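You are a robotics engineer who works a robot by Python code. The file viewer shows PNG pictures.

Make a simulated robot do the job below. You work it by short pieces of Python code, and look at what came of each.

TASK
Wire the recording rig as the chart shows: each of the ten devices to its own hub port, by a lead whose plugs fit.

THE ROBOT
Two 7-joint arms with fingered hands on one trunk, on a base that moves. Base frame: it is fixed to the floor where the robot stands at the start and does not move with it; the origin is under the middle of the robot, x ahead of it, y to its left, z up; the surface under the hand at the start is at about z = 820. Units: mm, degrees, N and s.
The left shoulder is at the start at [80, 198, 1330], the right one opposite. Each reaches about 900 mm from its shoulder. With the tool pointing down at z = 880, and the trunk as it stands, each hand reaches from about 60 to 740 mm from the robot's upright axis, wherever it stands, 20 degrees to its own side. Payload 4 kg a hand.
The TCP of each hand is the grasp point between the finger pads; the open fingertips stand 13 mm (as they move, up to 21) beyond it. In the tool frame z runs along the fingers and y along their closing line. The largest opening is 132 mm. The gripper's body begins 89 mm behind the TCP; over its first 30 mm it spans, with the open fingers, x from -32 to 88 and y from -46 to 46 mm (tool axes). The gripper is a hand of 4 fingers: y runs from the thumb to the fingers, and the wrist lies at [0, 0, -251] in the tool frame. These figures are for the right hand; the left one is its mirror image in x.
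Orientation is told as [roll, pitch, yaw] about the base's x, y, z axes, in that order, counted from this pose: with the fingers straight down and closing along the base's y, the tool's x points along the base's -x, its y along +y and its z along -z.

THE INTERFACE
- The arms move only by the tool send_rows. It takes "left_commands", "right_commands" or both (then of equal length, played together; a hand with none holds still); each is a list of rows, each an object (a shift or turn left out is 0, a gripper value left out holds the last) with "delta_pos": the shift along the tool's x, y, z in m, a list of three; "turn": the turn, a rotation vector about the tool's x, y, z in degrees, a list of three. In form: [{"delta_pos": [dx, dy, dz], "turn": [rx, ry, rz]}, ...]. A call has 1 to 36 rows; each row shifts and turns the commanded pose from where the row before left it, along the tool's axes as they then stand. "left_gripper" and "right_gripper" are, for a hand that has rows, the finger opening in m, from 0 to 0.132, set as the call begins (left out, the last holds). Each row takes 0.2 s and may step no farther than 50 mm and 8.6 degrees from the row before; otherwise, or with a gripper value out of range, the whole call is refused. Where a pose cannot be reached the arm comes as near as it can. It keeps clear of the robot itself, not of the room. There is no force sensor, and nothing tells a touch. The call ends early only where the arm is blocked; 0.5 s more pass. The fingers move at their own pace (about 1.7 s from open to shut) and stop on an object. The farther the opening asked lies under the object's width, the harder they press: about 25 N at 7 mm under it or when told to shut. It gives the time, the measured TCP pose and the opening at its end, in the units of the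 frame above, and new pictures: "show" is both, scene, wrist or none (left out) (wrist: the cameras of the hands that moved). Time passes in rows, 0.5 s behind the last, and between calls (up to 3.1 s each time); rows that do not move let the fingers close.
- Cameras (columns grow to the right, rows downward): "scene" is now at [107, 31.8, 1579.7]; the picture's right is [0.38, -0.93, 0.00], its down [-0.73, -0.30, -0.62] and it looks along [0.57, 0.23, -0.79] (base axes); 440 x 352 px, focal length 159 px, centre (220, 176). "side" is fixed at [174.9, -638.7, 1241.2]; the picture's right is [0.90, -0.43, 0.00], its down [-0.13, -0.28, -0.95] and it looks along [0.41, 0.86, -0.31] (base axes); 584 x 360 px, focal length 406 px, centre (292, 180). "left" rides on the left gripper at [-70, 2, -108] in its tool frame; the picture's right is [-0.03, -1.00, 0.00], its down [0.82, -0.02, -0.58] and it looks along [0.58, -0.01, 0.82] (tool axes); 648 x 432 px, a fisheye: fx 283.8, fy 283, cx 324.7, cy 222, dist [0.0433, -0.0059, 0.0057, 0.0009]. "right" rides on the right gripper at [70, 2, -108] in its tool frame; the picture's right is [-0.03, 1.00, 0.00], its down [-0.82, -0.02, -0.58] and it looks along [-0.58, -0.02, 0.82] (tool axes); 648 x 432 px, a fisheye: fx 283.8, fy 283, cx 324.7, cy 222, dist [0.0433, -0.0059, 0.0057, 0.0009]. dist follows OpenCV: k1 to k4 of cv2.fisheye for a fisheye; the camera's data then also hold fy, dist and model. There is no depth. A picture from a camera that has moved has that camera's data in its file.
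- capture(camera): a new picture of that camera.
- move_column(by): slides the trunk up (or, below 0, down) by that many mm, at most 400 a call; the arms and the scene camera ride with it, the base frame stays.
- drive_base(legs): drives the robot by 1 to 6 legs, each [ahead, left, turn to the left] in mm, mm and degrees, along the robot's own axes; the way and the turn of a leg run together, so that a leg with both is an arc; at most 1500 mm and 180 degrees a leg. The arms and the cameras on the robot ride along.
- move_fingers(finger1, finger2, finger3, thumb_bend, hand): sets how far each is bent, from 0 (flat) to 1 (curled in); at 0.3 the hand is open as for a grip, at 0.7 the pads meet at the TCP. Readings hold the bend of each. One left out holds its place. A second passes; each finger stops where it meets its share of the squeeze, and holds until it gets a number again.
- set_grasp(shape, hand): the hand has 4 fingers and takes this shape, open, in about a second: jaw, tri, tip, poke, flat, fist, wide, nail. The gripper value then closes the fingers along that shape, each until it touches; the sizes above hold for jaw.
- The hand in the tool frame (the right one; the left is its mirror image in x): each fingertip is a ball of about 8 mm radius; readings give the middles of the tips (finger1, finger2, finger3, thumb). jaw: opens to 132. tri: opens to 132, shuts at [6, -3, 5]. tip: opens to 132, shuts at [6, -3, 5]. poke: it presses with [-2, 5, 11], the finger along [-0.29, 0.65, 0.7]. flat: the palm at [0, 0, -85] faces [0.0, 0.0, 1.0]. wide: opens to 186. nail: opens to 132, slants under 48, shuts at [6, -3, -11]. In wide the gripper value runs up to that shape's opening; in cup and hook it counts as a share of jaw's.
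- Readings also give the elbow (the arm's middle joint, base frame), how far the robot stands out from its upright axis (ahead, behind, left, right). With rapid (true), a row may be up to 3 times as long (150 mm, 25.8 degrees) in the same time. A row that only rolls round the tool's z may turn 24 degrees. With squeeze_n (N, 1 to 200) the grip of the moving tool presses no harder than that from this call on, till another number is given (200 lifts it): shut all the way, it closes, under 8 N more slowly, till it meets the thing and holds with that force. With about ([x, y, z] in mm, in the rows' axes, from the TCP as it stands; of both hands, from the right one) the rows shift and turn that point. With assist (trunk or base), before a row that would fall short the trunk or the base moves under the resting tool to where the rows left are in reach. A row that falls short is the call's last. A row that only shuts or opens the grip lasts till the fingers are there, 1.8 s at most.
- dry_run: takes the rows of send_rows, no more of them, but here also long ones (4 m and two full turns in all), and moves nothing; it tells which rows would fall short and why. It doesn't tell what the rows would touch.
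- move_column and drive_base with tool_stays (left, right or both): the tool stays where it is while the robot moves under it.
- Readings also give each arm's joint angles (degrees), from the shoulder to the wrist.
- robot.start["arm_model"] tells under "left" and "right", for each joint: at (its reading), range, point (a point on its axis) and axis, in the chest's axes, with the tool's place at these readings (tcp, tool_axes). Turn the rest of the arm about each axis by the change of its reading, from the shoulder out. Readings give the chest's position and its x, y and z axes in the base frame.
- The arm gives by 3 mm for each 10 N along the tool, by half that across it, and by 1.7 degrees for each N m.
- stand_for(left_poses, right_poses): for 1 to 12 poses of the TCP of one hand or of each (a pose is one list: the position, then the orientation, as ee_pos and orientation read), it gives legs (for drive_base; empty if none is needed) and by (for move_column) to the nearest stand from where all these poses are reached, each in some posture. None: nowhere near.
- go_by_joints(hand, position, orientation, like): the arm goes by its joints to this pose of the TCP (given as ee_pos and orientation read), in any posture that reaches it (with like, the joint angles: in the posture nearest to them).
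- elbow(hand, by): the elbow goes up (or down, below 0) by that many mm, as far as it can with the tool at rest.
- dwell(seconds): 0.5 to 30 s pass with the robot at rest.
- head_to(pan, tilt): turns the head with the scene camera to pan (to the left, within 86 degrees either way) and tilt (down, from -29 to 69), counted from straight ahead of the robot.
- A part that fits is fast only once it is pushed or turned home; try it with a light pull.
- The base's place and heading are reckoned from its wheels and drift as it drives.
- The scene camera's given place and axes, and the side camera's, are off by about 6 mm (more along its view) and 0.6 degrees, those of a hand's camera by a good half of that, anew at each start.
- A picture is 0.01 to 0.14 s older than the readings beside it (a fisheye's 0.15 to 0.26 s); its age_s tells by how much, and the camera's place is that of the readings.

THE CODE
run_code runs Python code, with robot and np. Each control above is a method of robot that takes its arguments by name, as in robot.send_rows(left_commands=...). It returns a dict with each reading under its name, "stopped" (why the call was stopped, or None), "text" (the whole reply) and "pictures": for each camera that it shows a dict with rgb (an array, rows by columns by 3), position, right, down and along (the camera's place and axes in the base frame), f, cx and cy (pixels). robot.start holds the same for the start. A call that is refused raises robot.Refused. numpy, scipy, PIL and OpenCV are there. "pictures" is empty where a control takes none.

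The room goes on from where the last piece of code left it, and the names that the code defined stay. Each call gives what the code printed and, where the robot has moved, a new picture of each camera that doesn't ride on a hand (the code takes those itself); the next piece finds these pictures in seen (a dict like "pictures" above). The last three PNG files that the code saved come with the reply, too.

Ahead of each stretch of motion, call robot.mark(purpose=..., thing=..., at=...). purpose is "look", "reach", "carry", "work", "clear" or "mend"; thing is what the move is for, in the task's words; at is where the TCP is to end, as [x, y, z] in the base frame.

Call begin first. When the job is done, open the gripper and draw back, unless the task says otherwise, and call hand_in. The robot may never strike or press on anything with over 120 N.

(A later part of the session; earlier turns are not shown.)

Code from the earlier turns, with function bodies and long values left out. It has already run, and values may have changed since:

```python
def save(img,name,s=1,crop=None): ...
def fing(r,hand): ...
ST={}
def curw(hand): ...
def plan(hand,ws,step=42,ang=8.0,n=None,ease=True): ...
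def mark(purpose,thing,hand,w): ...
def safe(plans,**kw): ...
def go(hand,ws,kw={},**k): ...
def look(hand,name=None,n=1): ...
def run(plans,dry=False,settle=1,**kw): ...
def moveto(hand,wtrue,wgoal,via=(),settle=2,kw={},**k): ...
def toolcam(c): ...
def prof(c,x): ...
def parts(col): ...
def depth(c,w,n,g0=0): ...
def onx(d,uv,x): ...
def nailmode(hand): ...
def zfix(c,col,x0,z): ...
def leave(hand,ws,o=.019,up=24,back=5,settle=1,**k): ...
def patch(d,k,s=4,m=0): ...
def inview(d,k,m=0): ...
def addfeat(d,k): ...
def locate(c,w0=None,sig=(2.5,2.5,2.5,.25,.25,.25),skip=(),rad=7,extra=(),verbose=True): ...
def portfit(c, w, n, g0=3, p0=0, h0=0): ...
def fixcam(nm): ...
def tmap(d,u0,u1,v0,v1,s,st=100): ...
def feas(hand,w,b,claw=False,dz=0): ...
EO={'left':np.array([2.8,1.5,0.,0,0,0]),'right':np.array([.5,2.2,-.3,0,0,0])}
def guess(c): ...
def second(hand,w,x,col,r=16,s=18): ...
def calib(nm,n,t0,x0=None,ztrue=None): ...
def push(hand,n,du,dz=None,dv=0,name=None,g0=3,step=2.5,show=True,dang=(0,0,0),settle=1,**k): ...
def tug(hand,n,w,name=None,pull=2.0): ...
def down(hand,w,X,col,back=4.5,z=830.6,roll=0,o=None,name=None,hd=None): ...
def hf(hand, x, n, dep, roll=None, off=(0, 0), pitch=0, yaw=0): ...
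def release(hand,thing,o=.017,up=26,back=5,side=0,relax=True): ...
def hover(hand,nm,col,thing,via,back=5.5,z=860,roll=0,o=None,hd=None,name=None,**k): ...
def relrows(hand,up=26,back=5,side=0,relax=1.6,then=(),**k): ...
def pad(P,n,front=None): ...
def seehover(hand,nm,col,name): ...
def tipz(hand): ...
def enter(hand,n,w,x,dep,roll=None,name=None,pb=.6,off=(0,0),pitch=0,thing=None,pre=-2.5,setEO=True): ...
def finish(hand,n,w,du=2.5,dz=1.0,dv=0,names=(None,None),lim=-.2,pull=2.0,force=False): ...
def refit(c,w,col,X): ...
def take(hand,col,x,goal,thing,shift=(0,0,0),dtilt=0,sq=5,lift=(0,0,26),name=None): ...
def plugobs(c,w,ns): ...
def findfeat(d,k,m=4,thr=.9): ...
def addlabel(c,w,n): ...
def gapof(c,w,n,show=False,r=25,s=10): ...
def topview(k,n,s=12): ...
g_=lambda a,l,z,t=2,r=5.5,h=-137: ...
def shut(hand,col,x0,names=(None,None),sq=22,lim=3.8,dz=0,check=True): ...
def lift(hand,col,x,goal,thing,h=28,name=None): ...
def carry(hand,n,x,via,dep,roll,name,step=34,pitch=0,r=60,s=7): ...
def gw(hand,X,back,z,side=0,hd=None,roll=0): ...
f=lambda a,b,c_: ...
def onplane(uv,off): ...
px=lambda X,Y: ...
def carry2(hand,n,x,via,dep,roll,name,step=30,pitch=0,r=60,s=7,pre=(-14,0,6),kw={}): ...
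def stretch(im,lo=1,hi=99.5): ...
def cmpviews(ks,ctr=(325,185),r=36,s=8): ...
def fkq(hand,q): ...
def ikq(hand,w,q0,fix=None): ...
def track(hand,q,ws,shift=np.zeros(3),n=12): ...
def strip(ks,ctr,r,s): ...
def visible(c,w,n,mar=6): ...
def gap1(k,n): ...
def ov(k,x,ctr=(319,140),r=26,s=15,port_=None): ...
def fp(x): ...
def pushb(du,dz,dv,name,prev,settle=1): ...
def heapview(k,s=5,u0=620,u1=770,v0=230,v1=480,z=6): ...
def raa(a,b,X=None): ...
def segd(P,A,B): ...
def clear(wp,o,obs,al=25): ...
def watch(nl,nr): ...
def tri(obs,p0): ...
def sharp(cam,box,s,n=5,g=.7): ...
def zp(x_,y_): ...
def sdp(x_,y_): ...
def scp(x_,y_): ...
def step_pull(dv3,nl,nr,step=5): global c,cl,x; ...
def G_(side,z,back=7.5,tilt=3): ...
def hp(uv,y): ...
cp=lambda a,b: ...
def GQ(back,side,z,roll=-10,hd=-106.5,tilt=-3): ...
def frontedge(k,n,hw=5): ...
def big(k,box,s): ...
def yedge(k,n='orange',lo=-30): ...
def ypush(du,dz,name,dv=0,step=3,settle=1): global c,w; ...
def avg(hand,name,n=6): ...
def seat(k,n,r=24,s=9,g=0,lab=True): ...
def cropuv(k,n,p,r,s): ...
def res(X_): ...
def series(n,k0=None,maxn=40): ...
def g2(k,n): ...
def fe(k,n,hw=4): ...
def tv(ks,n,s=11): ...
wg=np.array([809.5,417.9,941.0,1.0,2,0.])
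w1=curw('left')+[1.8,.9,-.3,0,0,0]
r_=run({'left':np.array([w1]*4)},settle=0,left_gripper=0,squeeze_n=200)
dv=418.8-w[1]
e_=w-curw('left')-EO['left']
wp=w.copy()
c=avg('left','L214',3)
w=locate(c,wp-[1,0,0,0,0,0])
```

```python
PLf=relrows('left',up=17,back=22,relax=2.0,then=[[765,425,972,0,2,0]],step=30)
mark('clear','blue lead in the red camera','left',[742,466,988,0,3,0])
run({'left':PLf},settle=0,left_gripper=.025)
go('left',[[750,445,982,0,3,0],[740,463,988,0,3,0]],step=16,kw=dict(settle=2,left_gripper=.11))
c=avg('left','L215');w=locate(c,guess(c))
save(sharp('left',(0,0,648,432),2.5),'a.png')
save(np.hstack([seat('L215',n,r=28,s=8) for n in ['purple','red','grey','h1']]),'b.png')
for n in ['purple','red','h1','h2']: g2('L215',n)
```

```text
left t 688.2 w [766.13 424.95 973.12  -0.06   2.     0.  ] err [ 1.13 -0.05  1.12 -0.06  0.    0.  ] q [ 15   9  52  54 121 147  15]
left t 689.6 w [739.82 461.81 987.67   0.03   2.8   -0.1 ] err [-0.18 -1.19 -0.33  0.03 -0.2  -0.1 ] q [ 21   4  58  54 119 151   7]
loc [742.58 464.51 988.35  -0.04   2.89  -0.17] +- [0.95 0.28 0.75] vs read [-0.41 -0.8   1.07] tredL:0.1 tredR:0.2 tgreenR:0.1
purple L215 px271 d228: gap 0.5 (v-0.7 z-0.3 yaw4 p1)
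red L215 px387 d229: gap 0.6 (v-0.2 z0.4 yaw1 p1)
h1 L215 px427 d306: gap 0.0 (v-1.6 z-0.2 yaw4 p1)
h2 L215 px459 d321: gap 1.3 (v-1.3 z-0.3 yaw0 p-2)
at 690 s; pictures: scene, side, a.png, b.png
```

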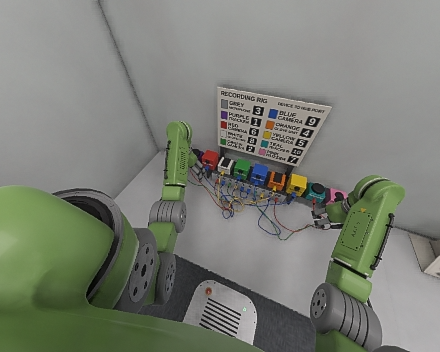

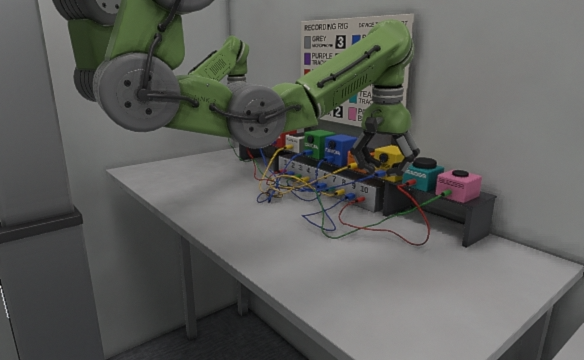

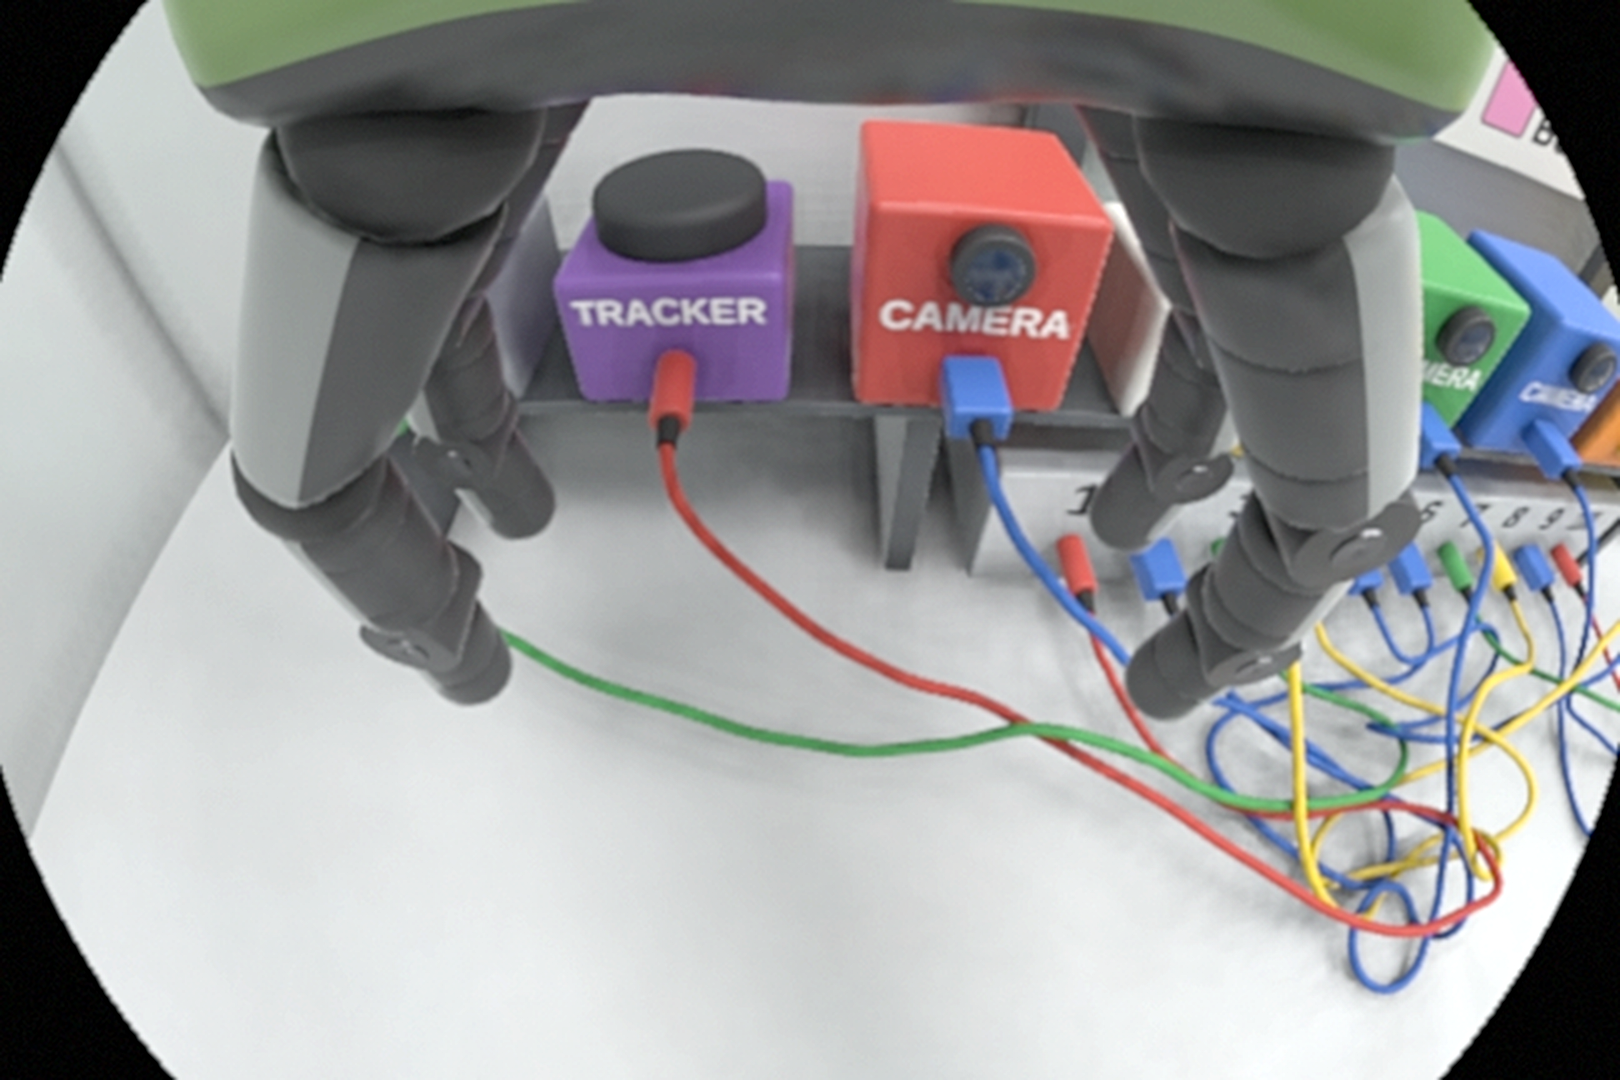

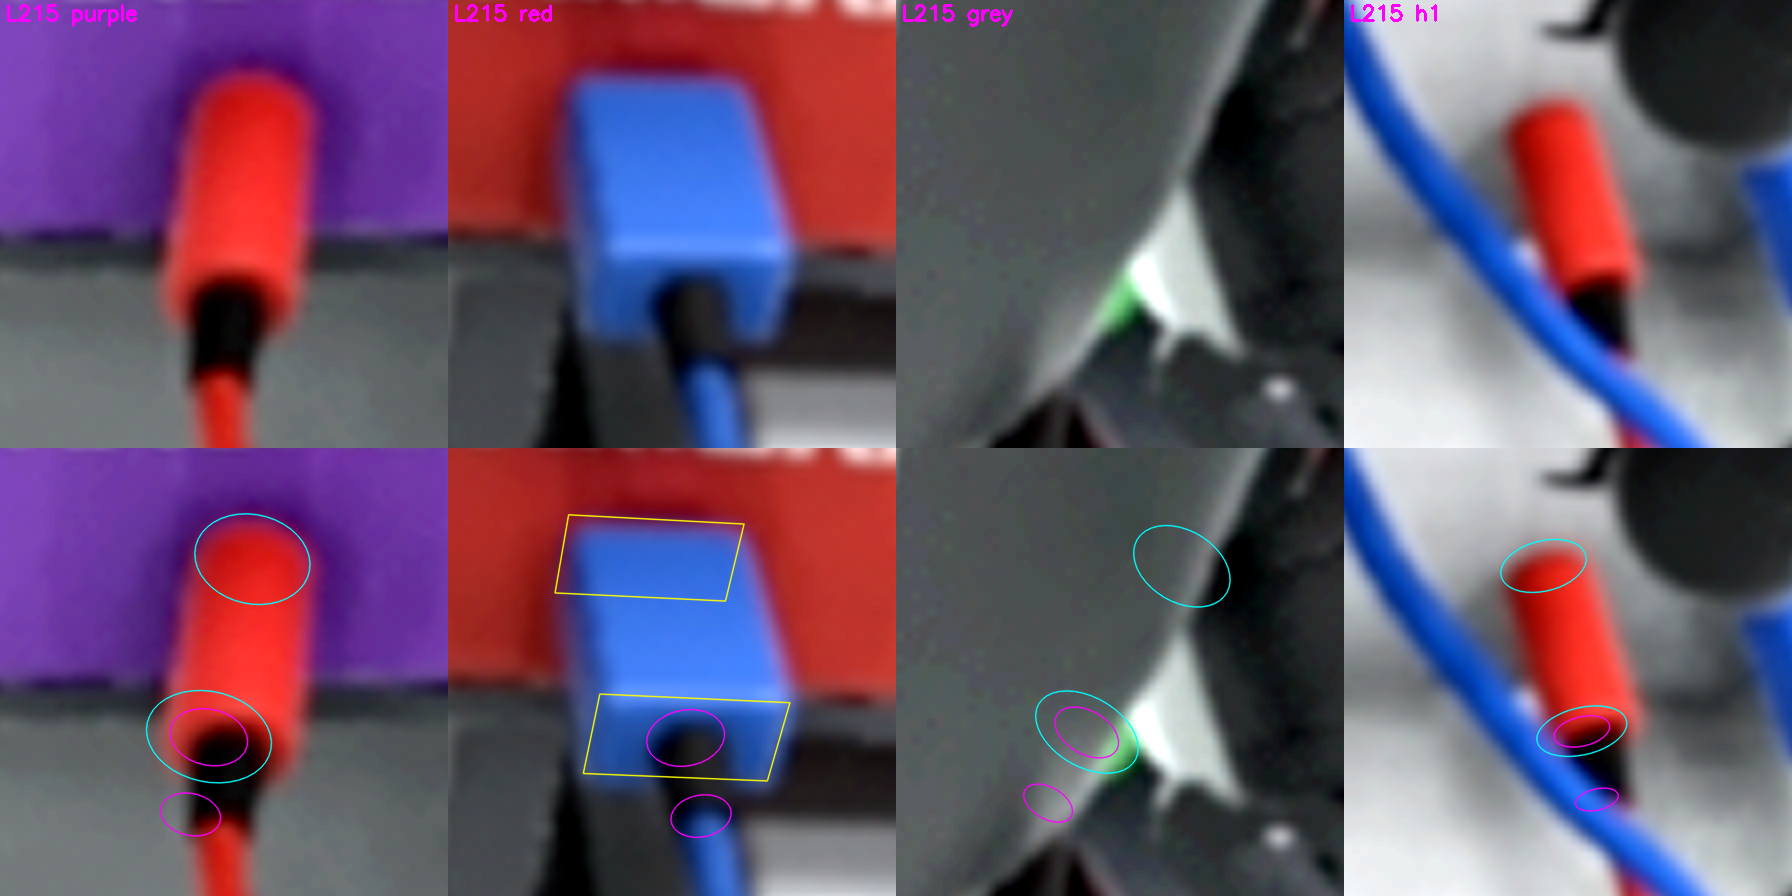

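```python
gl=[645,440,1030,0,5,0];gr=[645,-130,1030,12,5,0]
PLf=plan('left',[gl],step=30);PR=plan('right',[gr],step=30,n=len(PLf))
mark('clear','recording rig','left',gl)
safe({'left':PLf,'right':PR},settle=3,left_gripper=.11,right_gripper=.11)
cR=avg('right','R176');wR=locate(cR,guess(cR))
save(sharp('right',(0,0,648,432),2.5),'a.png')
save(sharp('scene',(160,70,370,260),7),'b.png')
save(sharp('side',(220,100,500,260),6),'c.png')
```

```text
left t 691.7 w [ 643.89  439.24 1032.14    0.03    4.7    -0.1 ] err [-1.11 -0.76  2.14  0.03 -0.3  -0.1 ] q [ 23 -28  89  61 108 163  -6]
right t 691.7 w [ 644.44 -128.71 1028.76   11.77    5.1     0.4 ] err [-0.56  1.29 -1.24 -0.23  0.1   0.4 ] q [  7 -38  92  68 111 161   1]
loc [ 647.03 -123.59 1029.18   12.02    5.12    0.28] +- [1.02 0.76 0.85] vs read [-0.82  1.01  2.67] d9:0.2 ttealL:0.0 ttealR:0.0 tyellowL:0.1
at 692 s; pictures: scene, side, a.png, b.png, c.png
```

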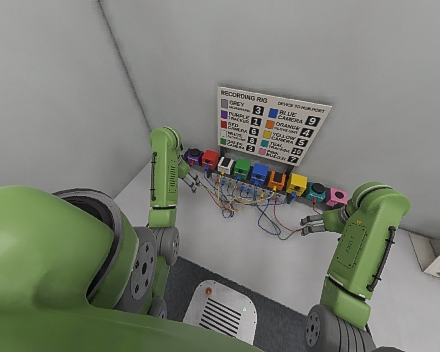

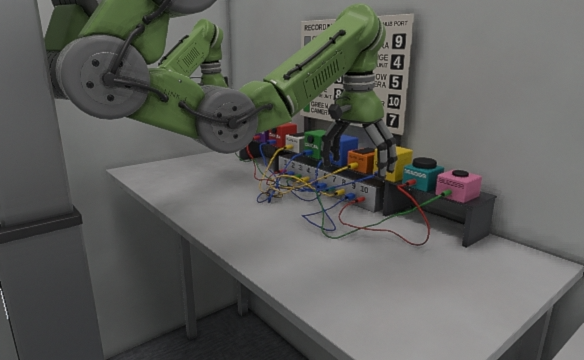

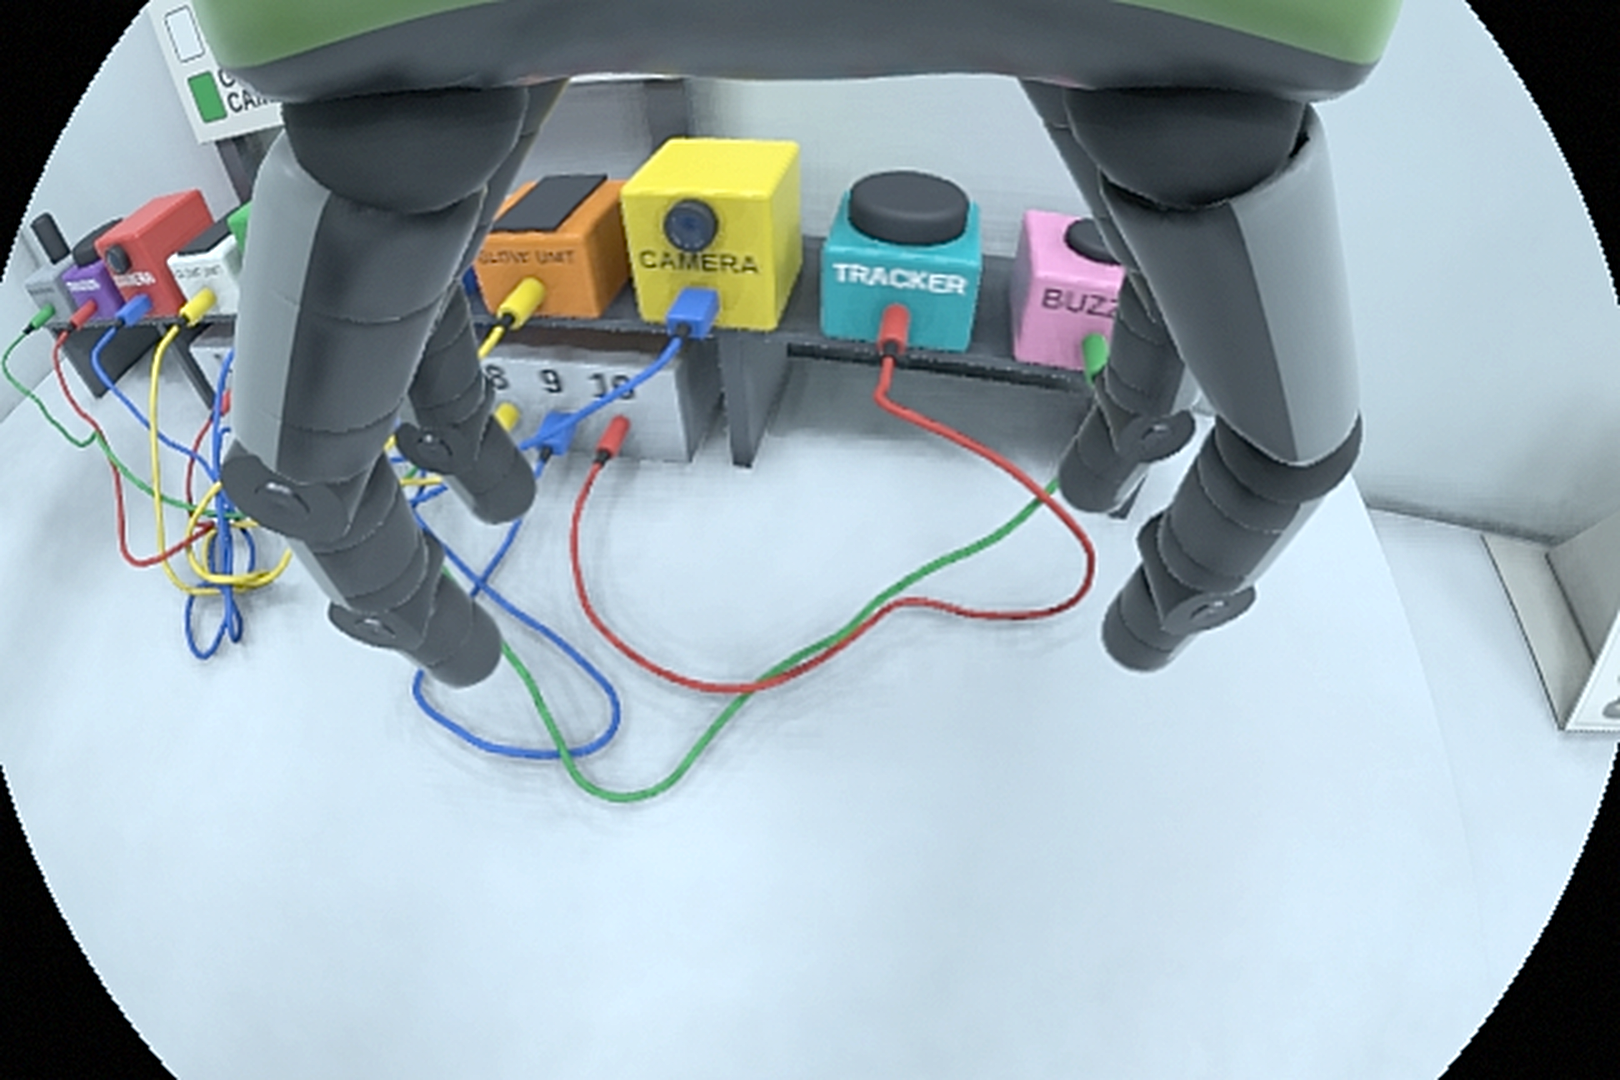

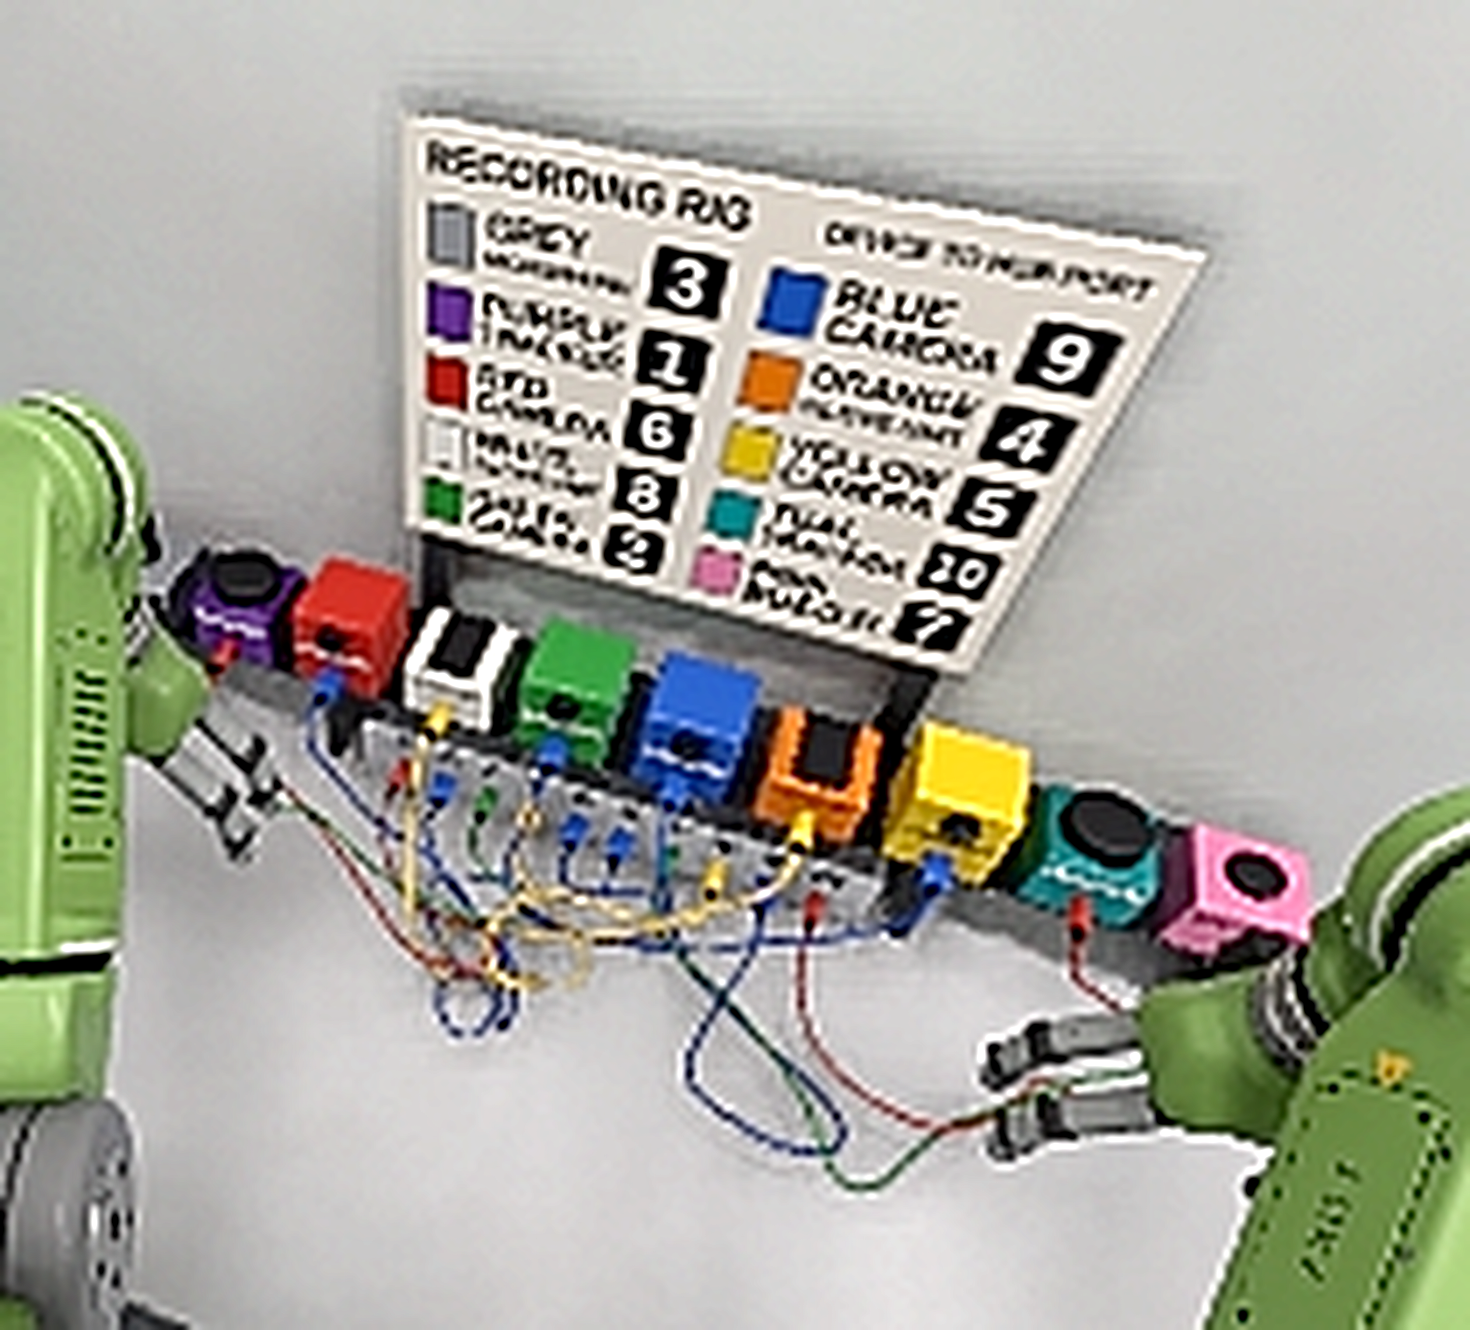

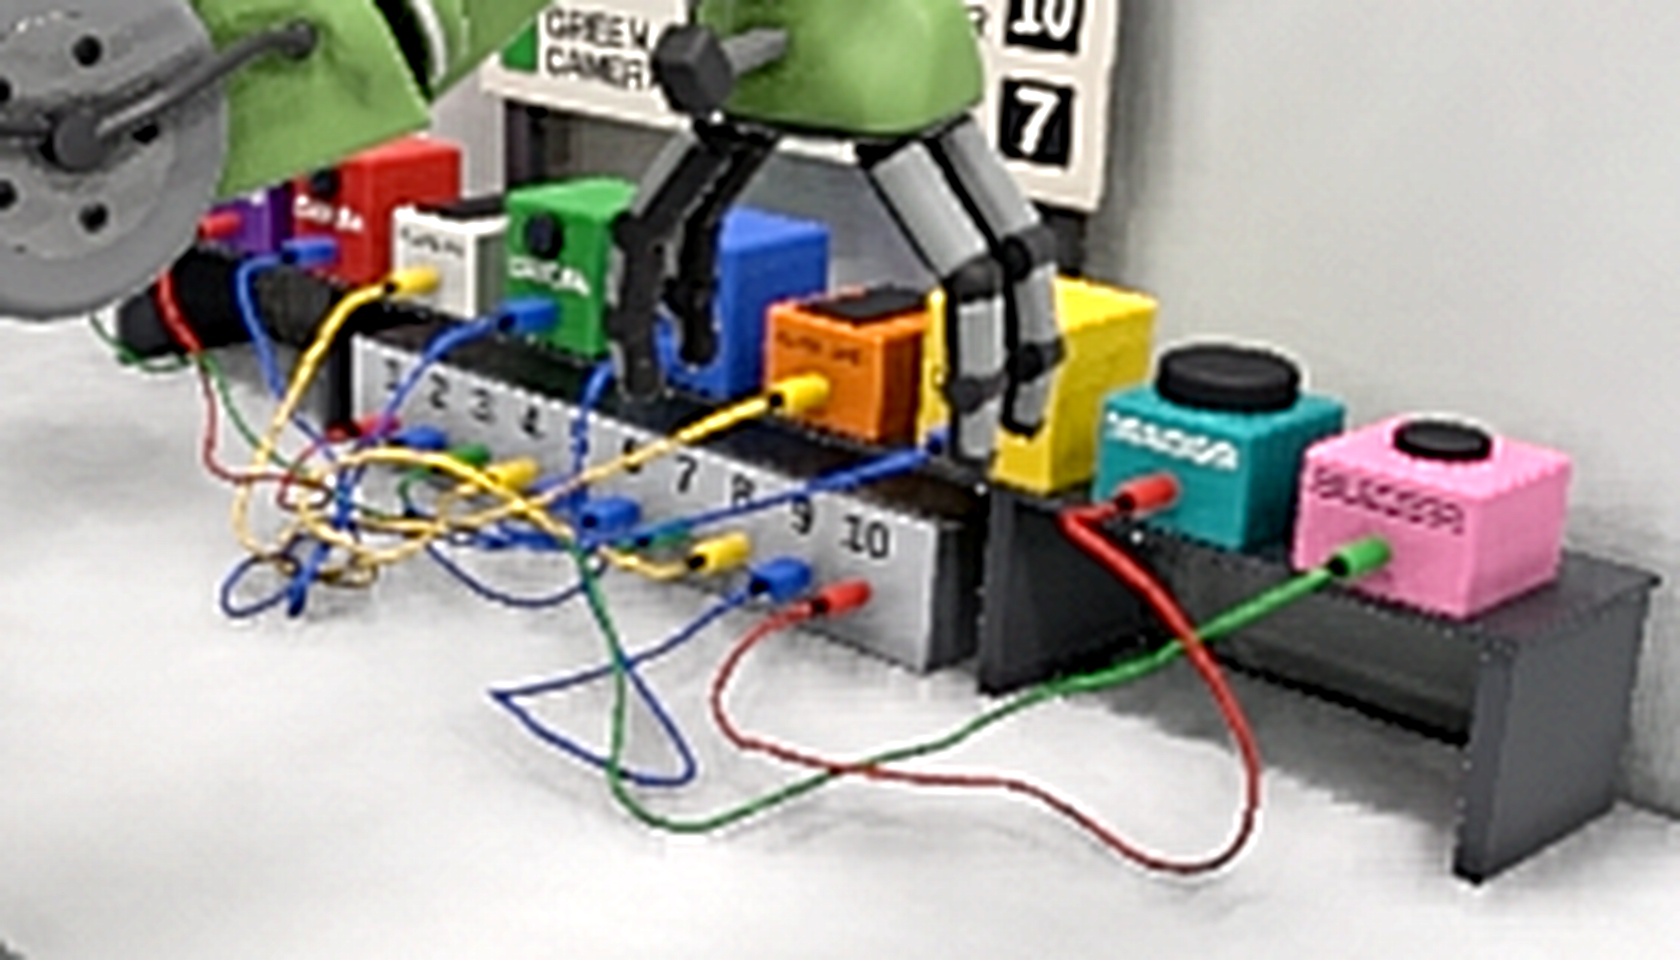

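```python
cL=avg('left','L216');wL=locate(cL,guess(cL))
save(np.hstack([seat('R176',n,r=20,s=10) for n in ['orange','yellow','h9','h10']]),'a.png')
save(np.hstack([seat('L216',n,r=20,s=10) for n in ['purple','red','h1','h2']]),'b.png')
save(sharp('left',(0,0,648,432),2.5),'c.png')
for n in ['h1','h2','purple','red']: g2('L216',n)
```

```text
loc [ 647.59  442.4  1031.54   -0.04    4.87   -0.11] +- [1.32 0.79 0.87] vs read [ 0.05 -0.14  1.56] d1:0.1 d2:0.1 tredL:0.1 tredR:0.2
h1 L216 px388 d392: gap -0.2 (v-1.5 z-0.1 yaw2 p-1)
h2 L216 px415 d402: gap 0.3 (v-1.6 z-0.1 yaw0 p-2)
purple L216 px269 d334: gap 0.8 (v-1.1 z-0.2 yaw4 p1)
red L216 px350 d328: gap 1.2 (v-0.3 z0.1 yaw0 p1)
at 692 s; pictures: a.png, b.png, c.png
```

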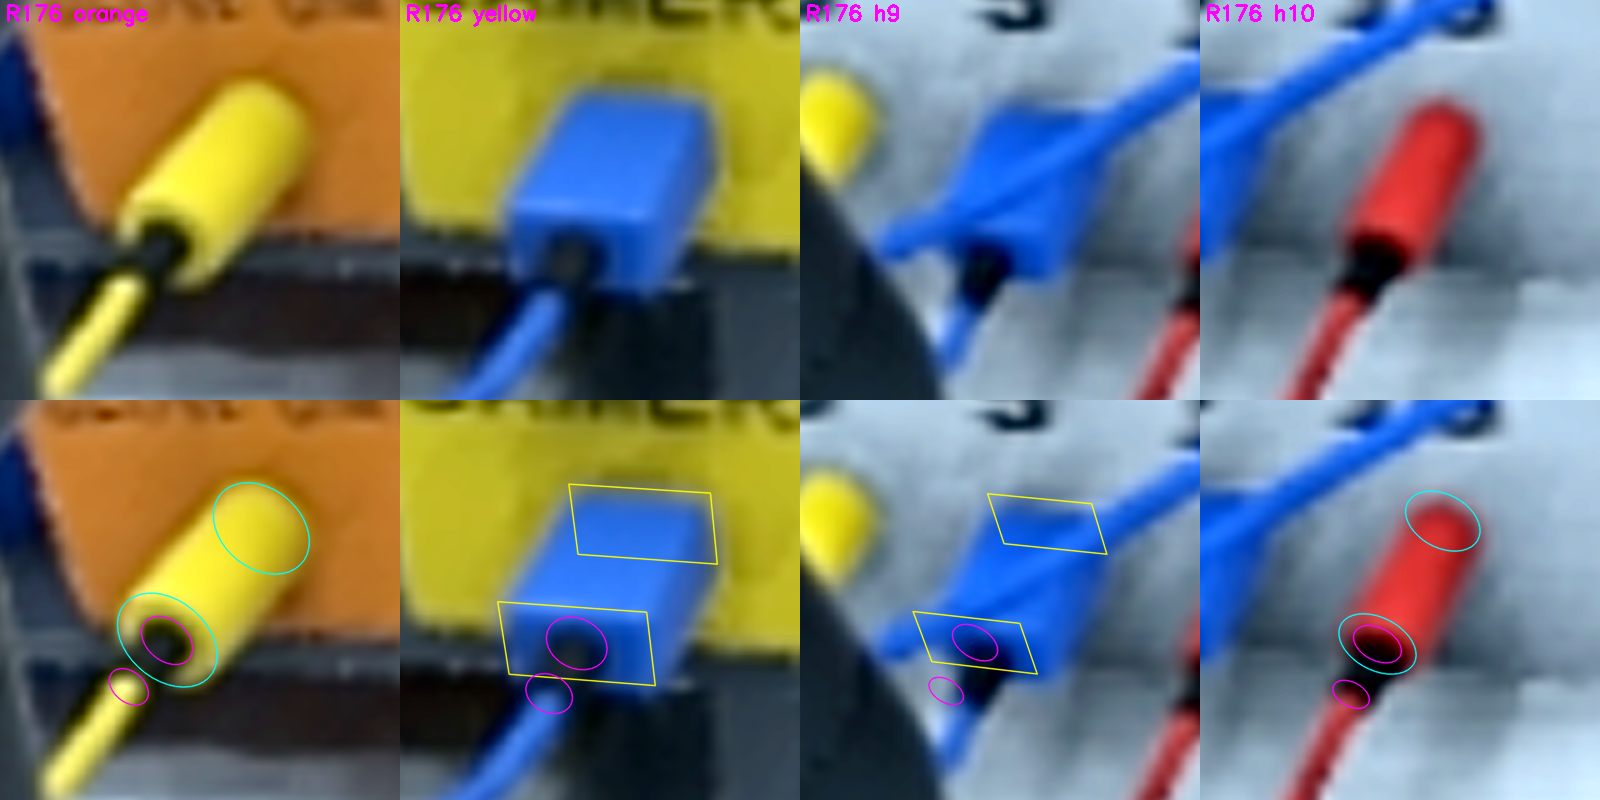

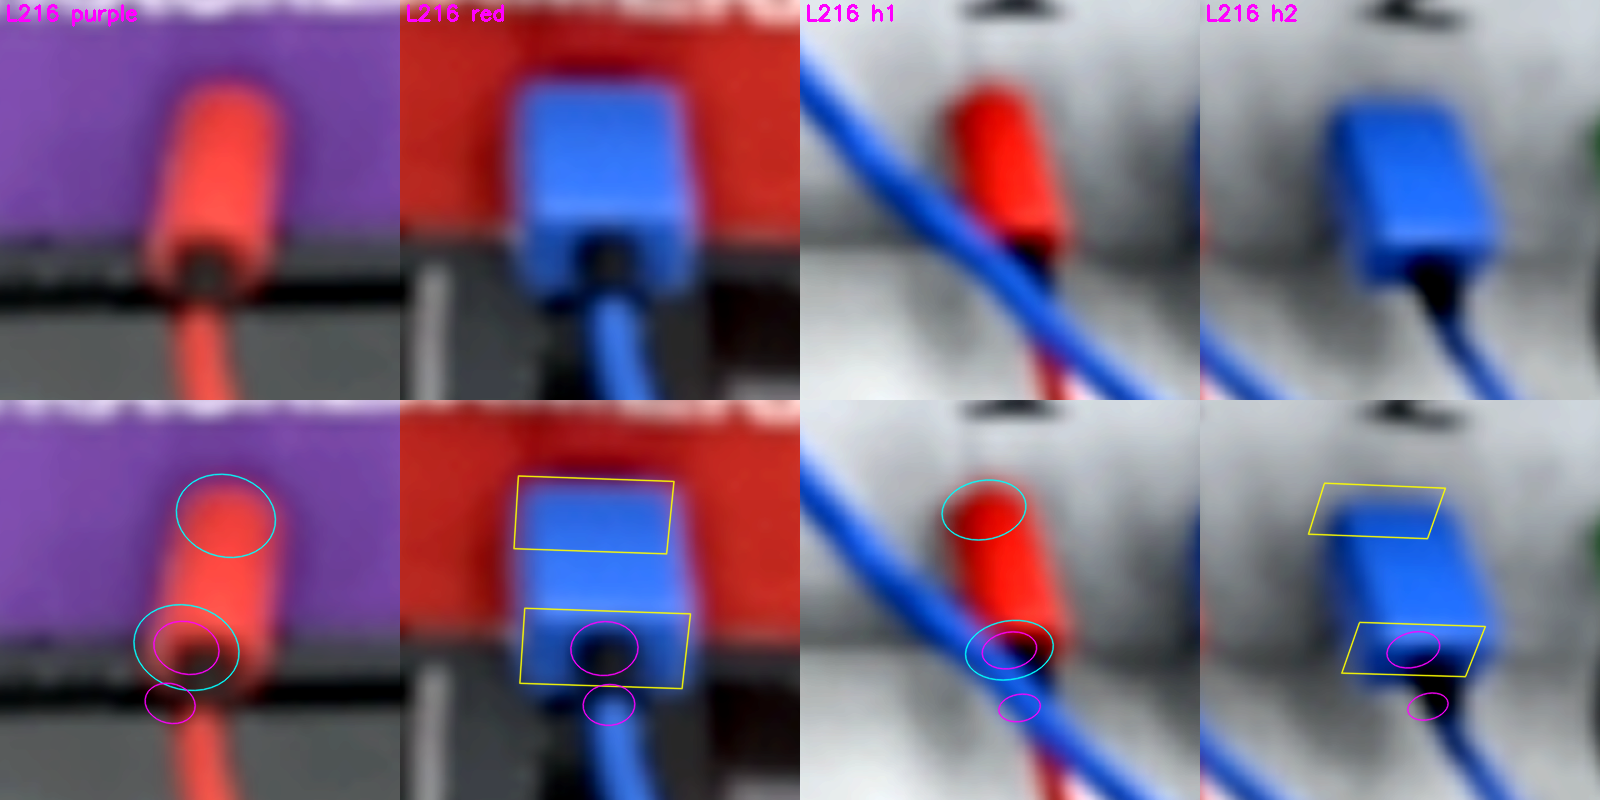

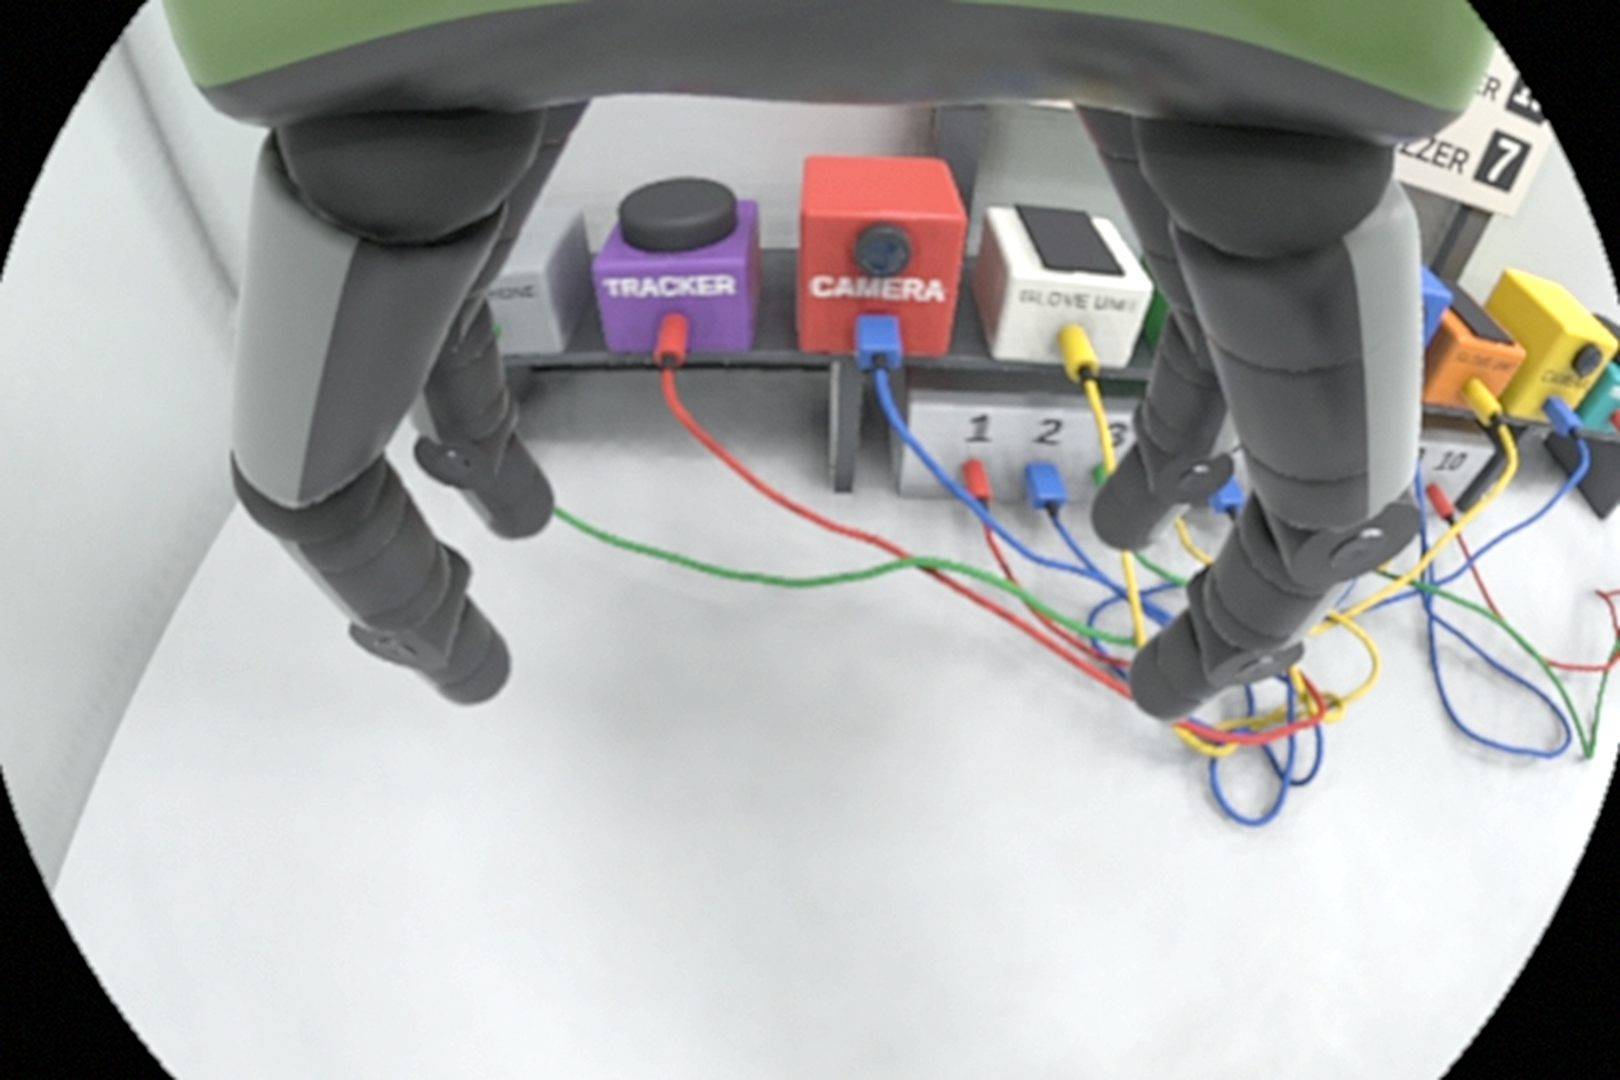

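Request:
hand_in()

```text
Handed in.
```

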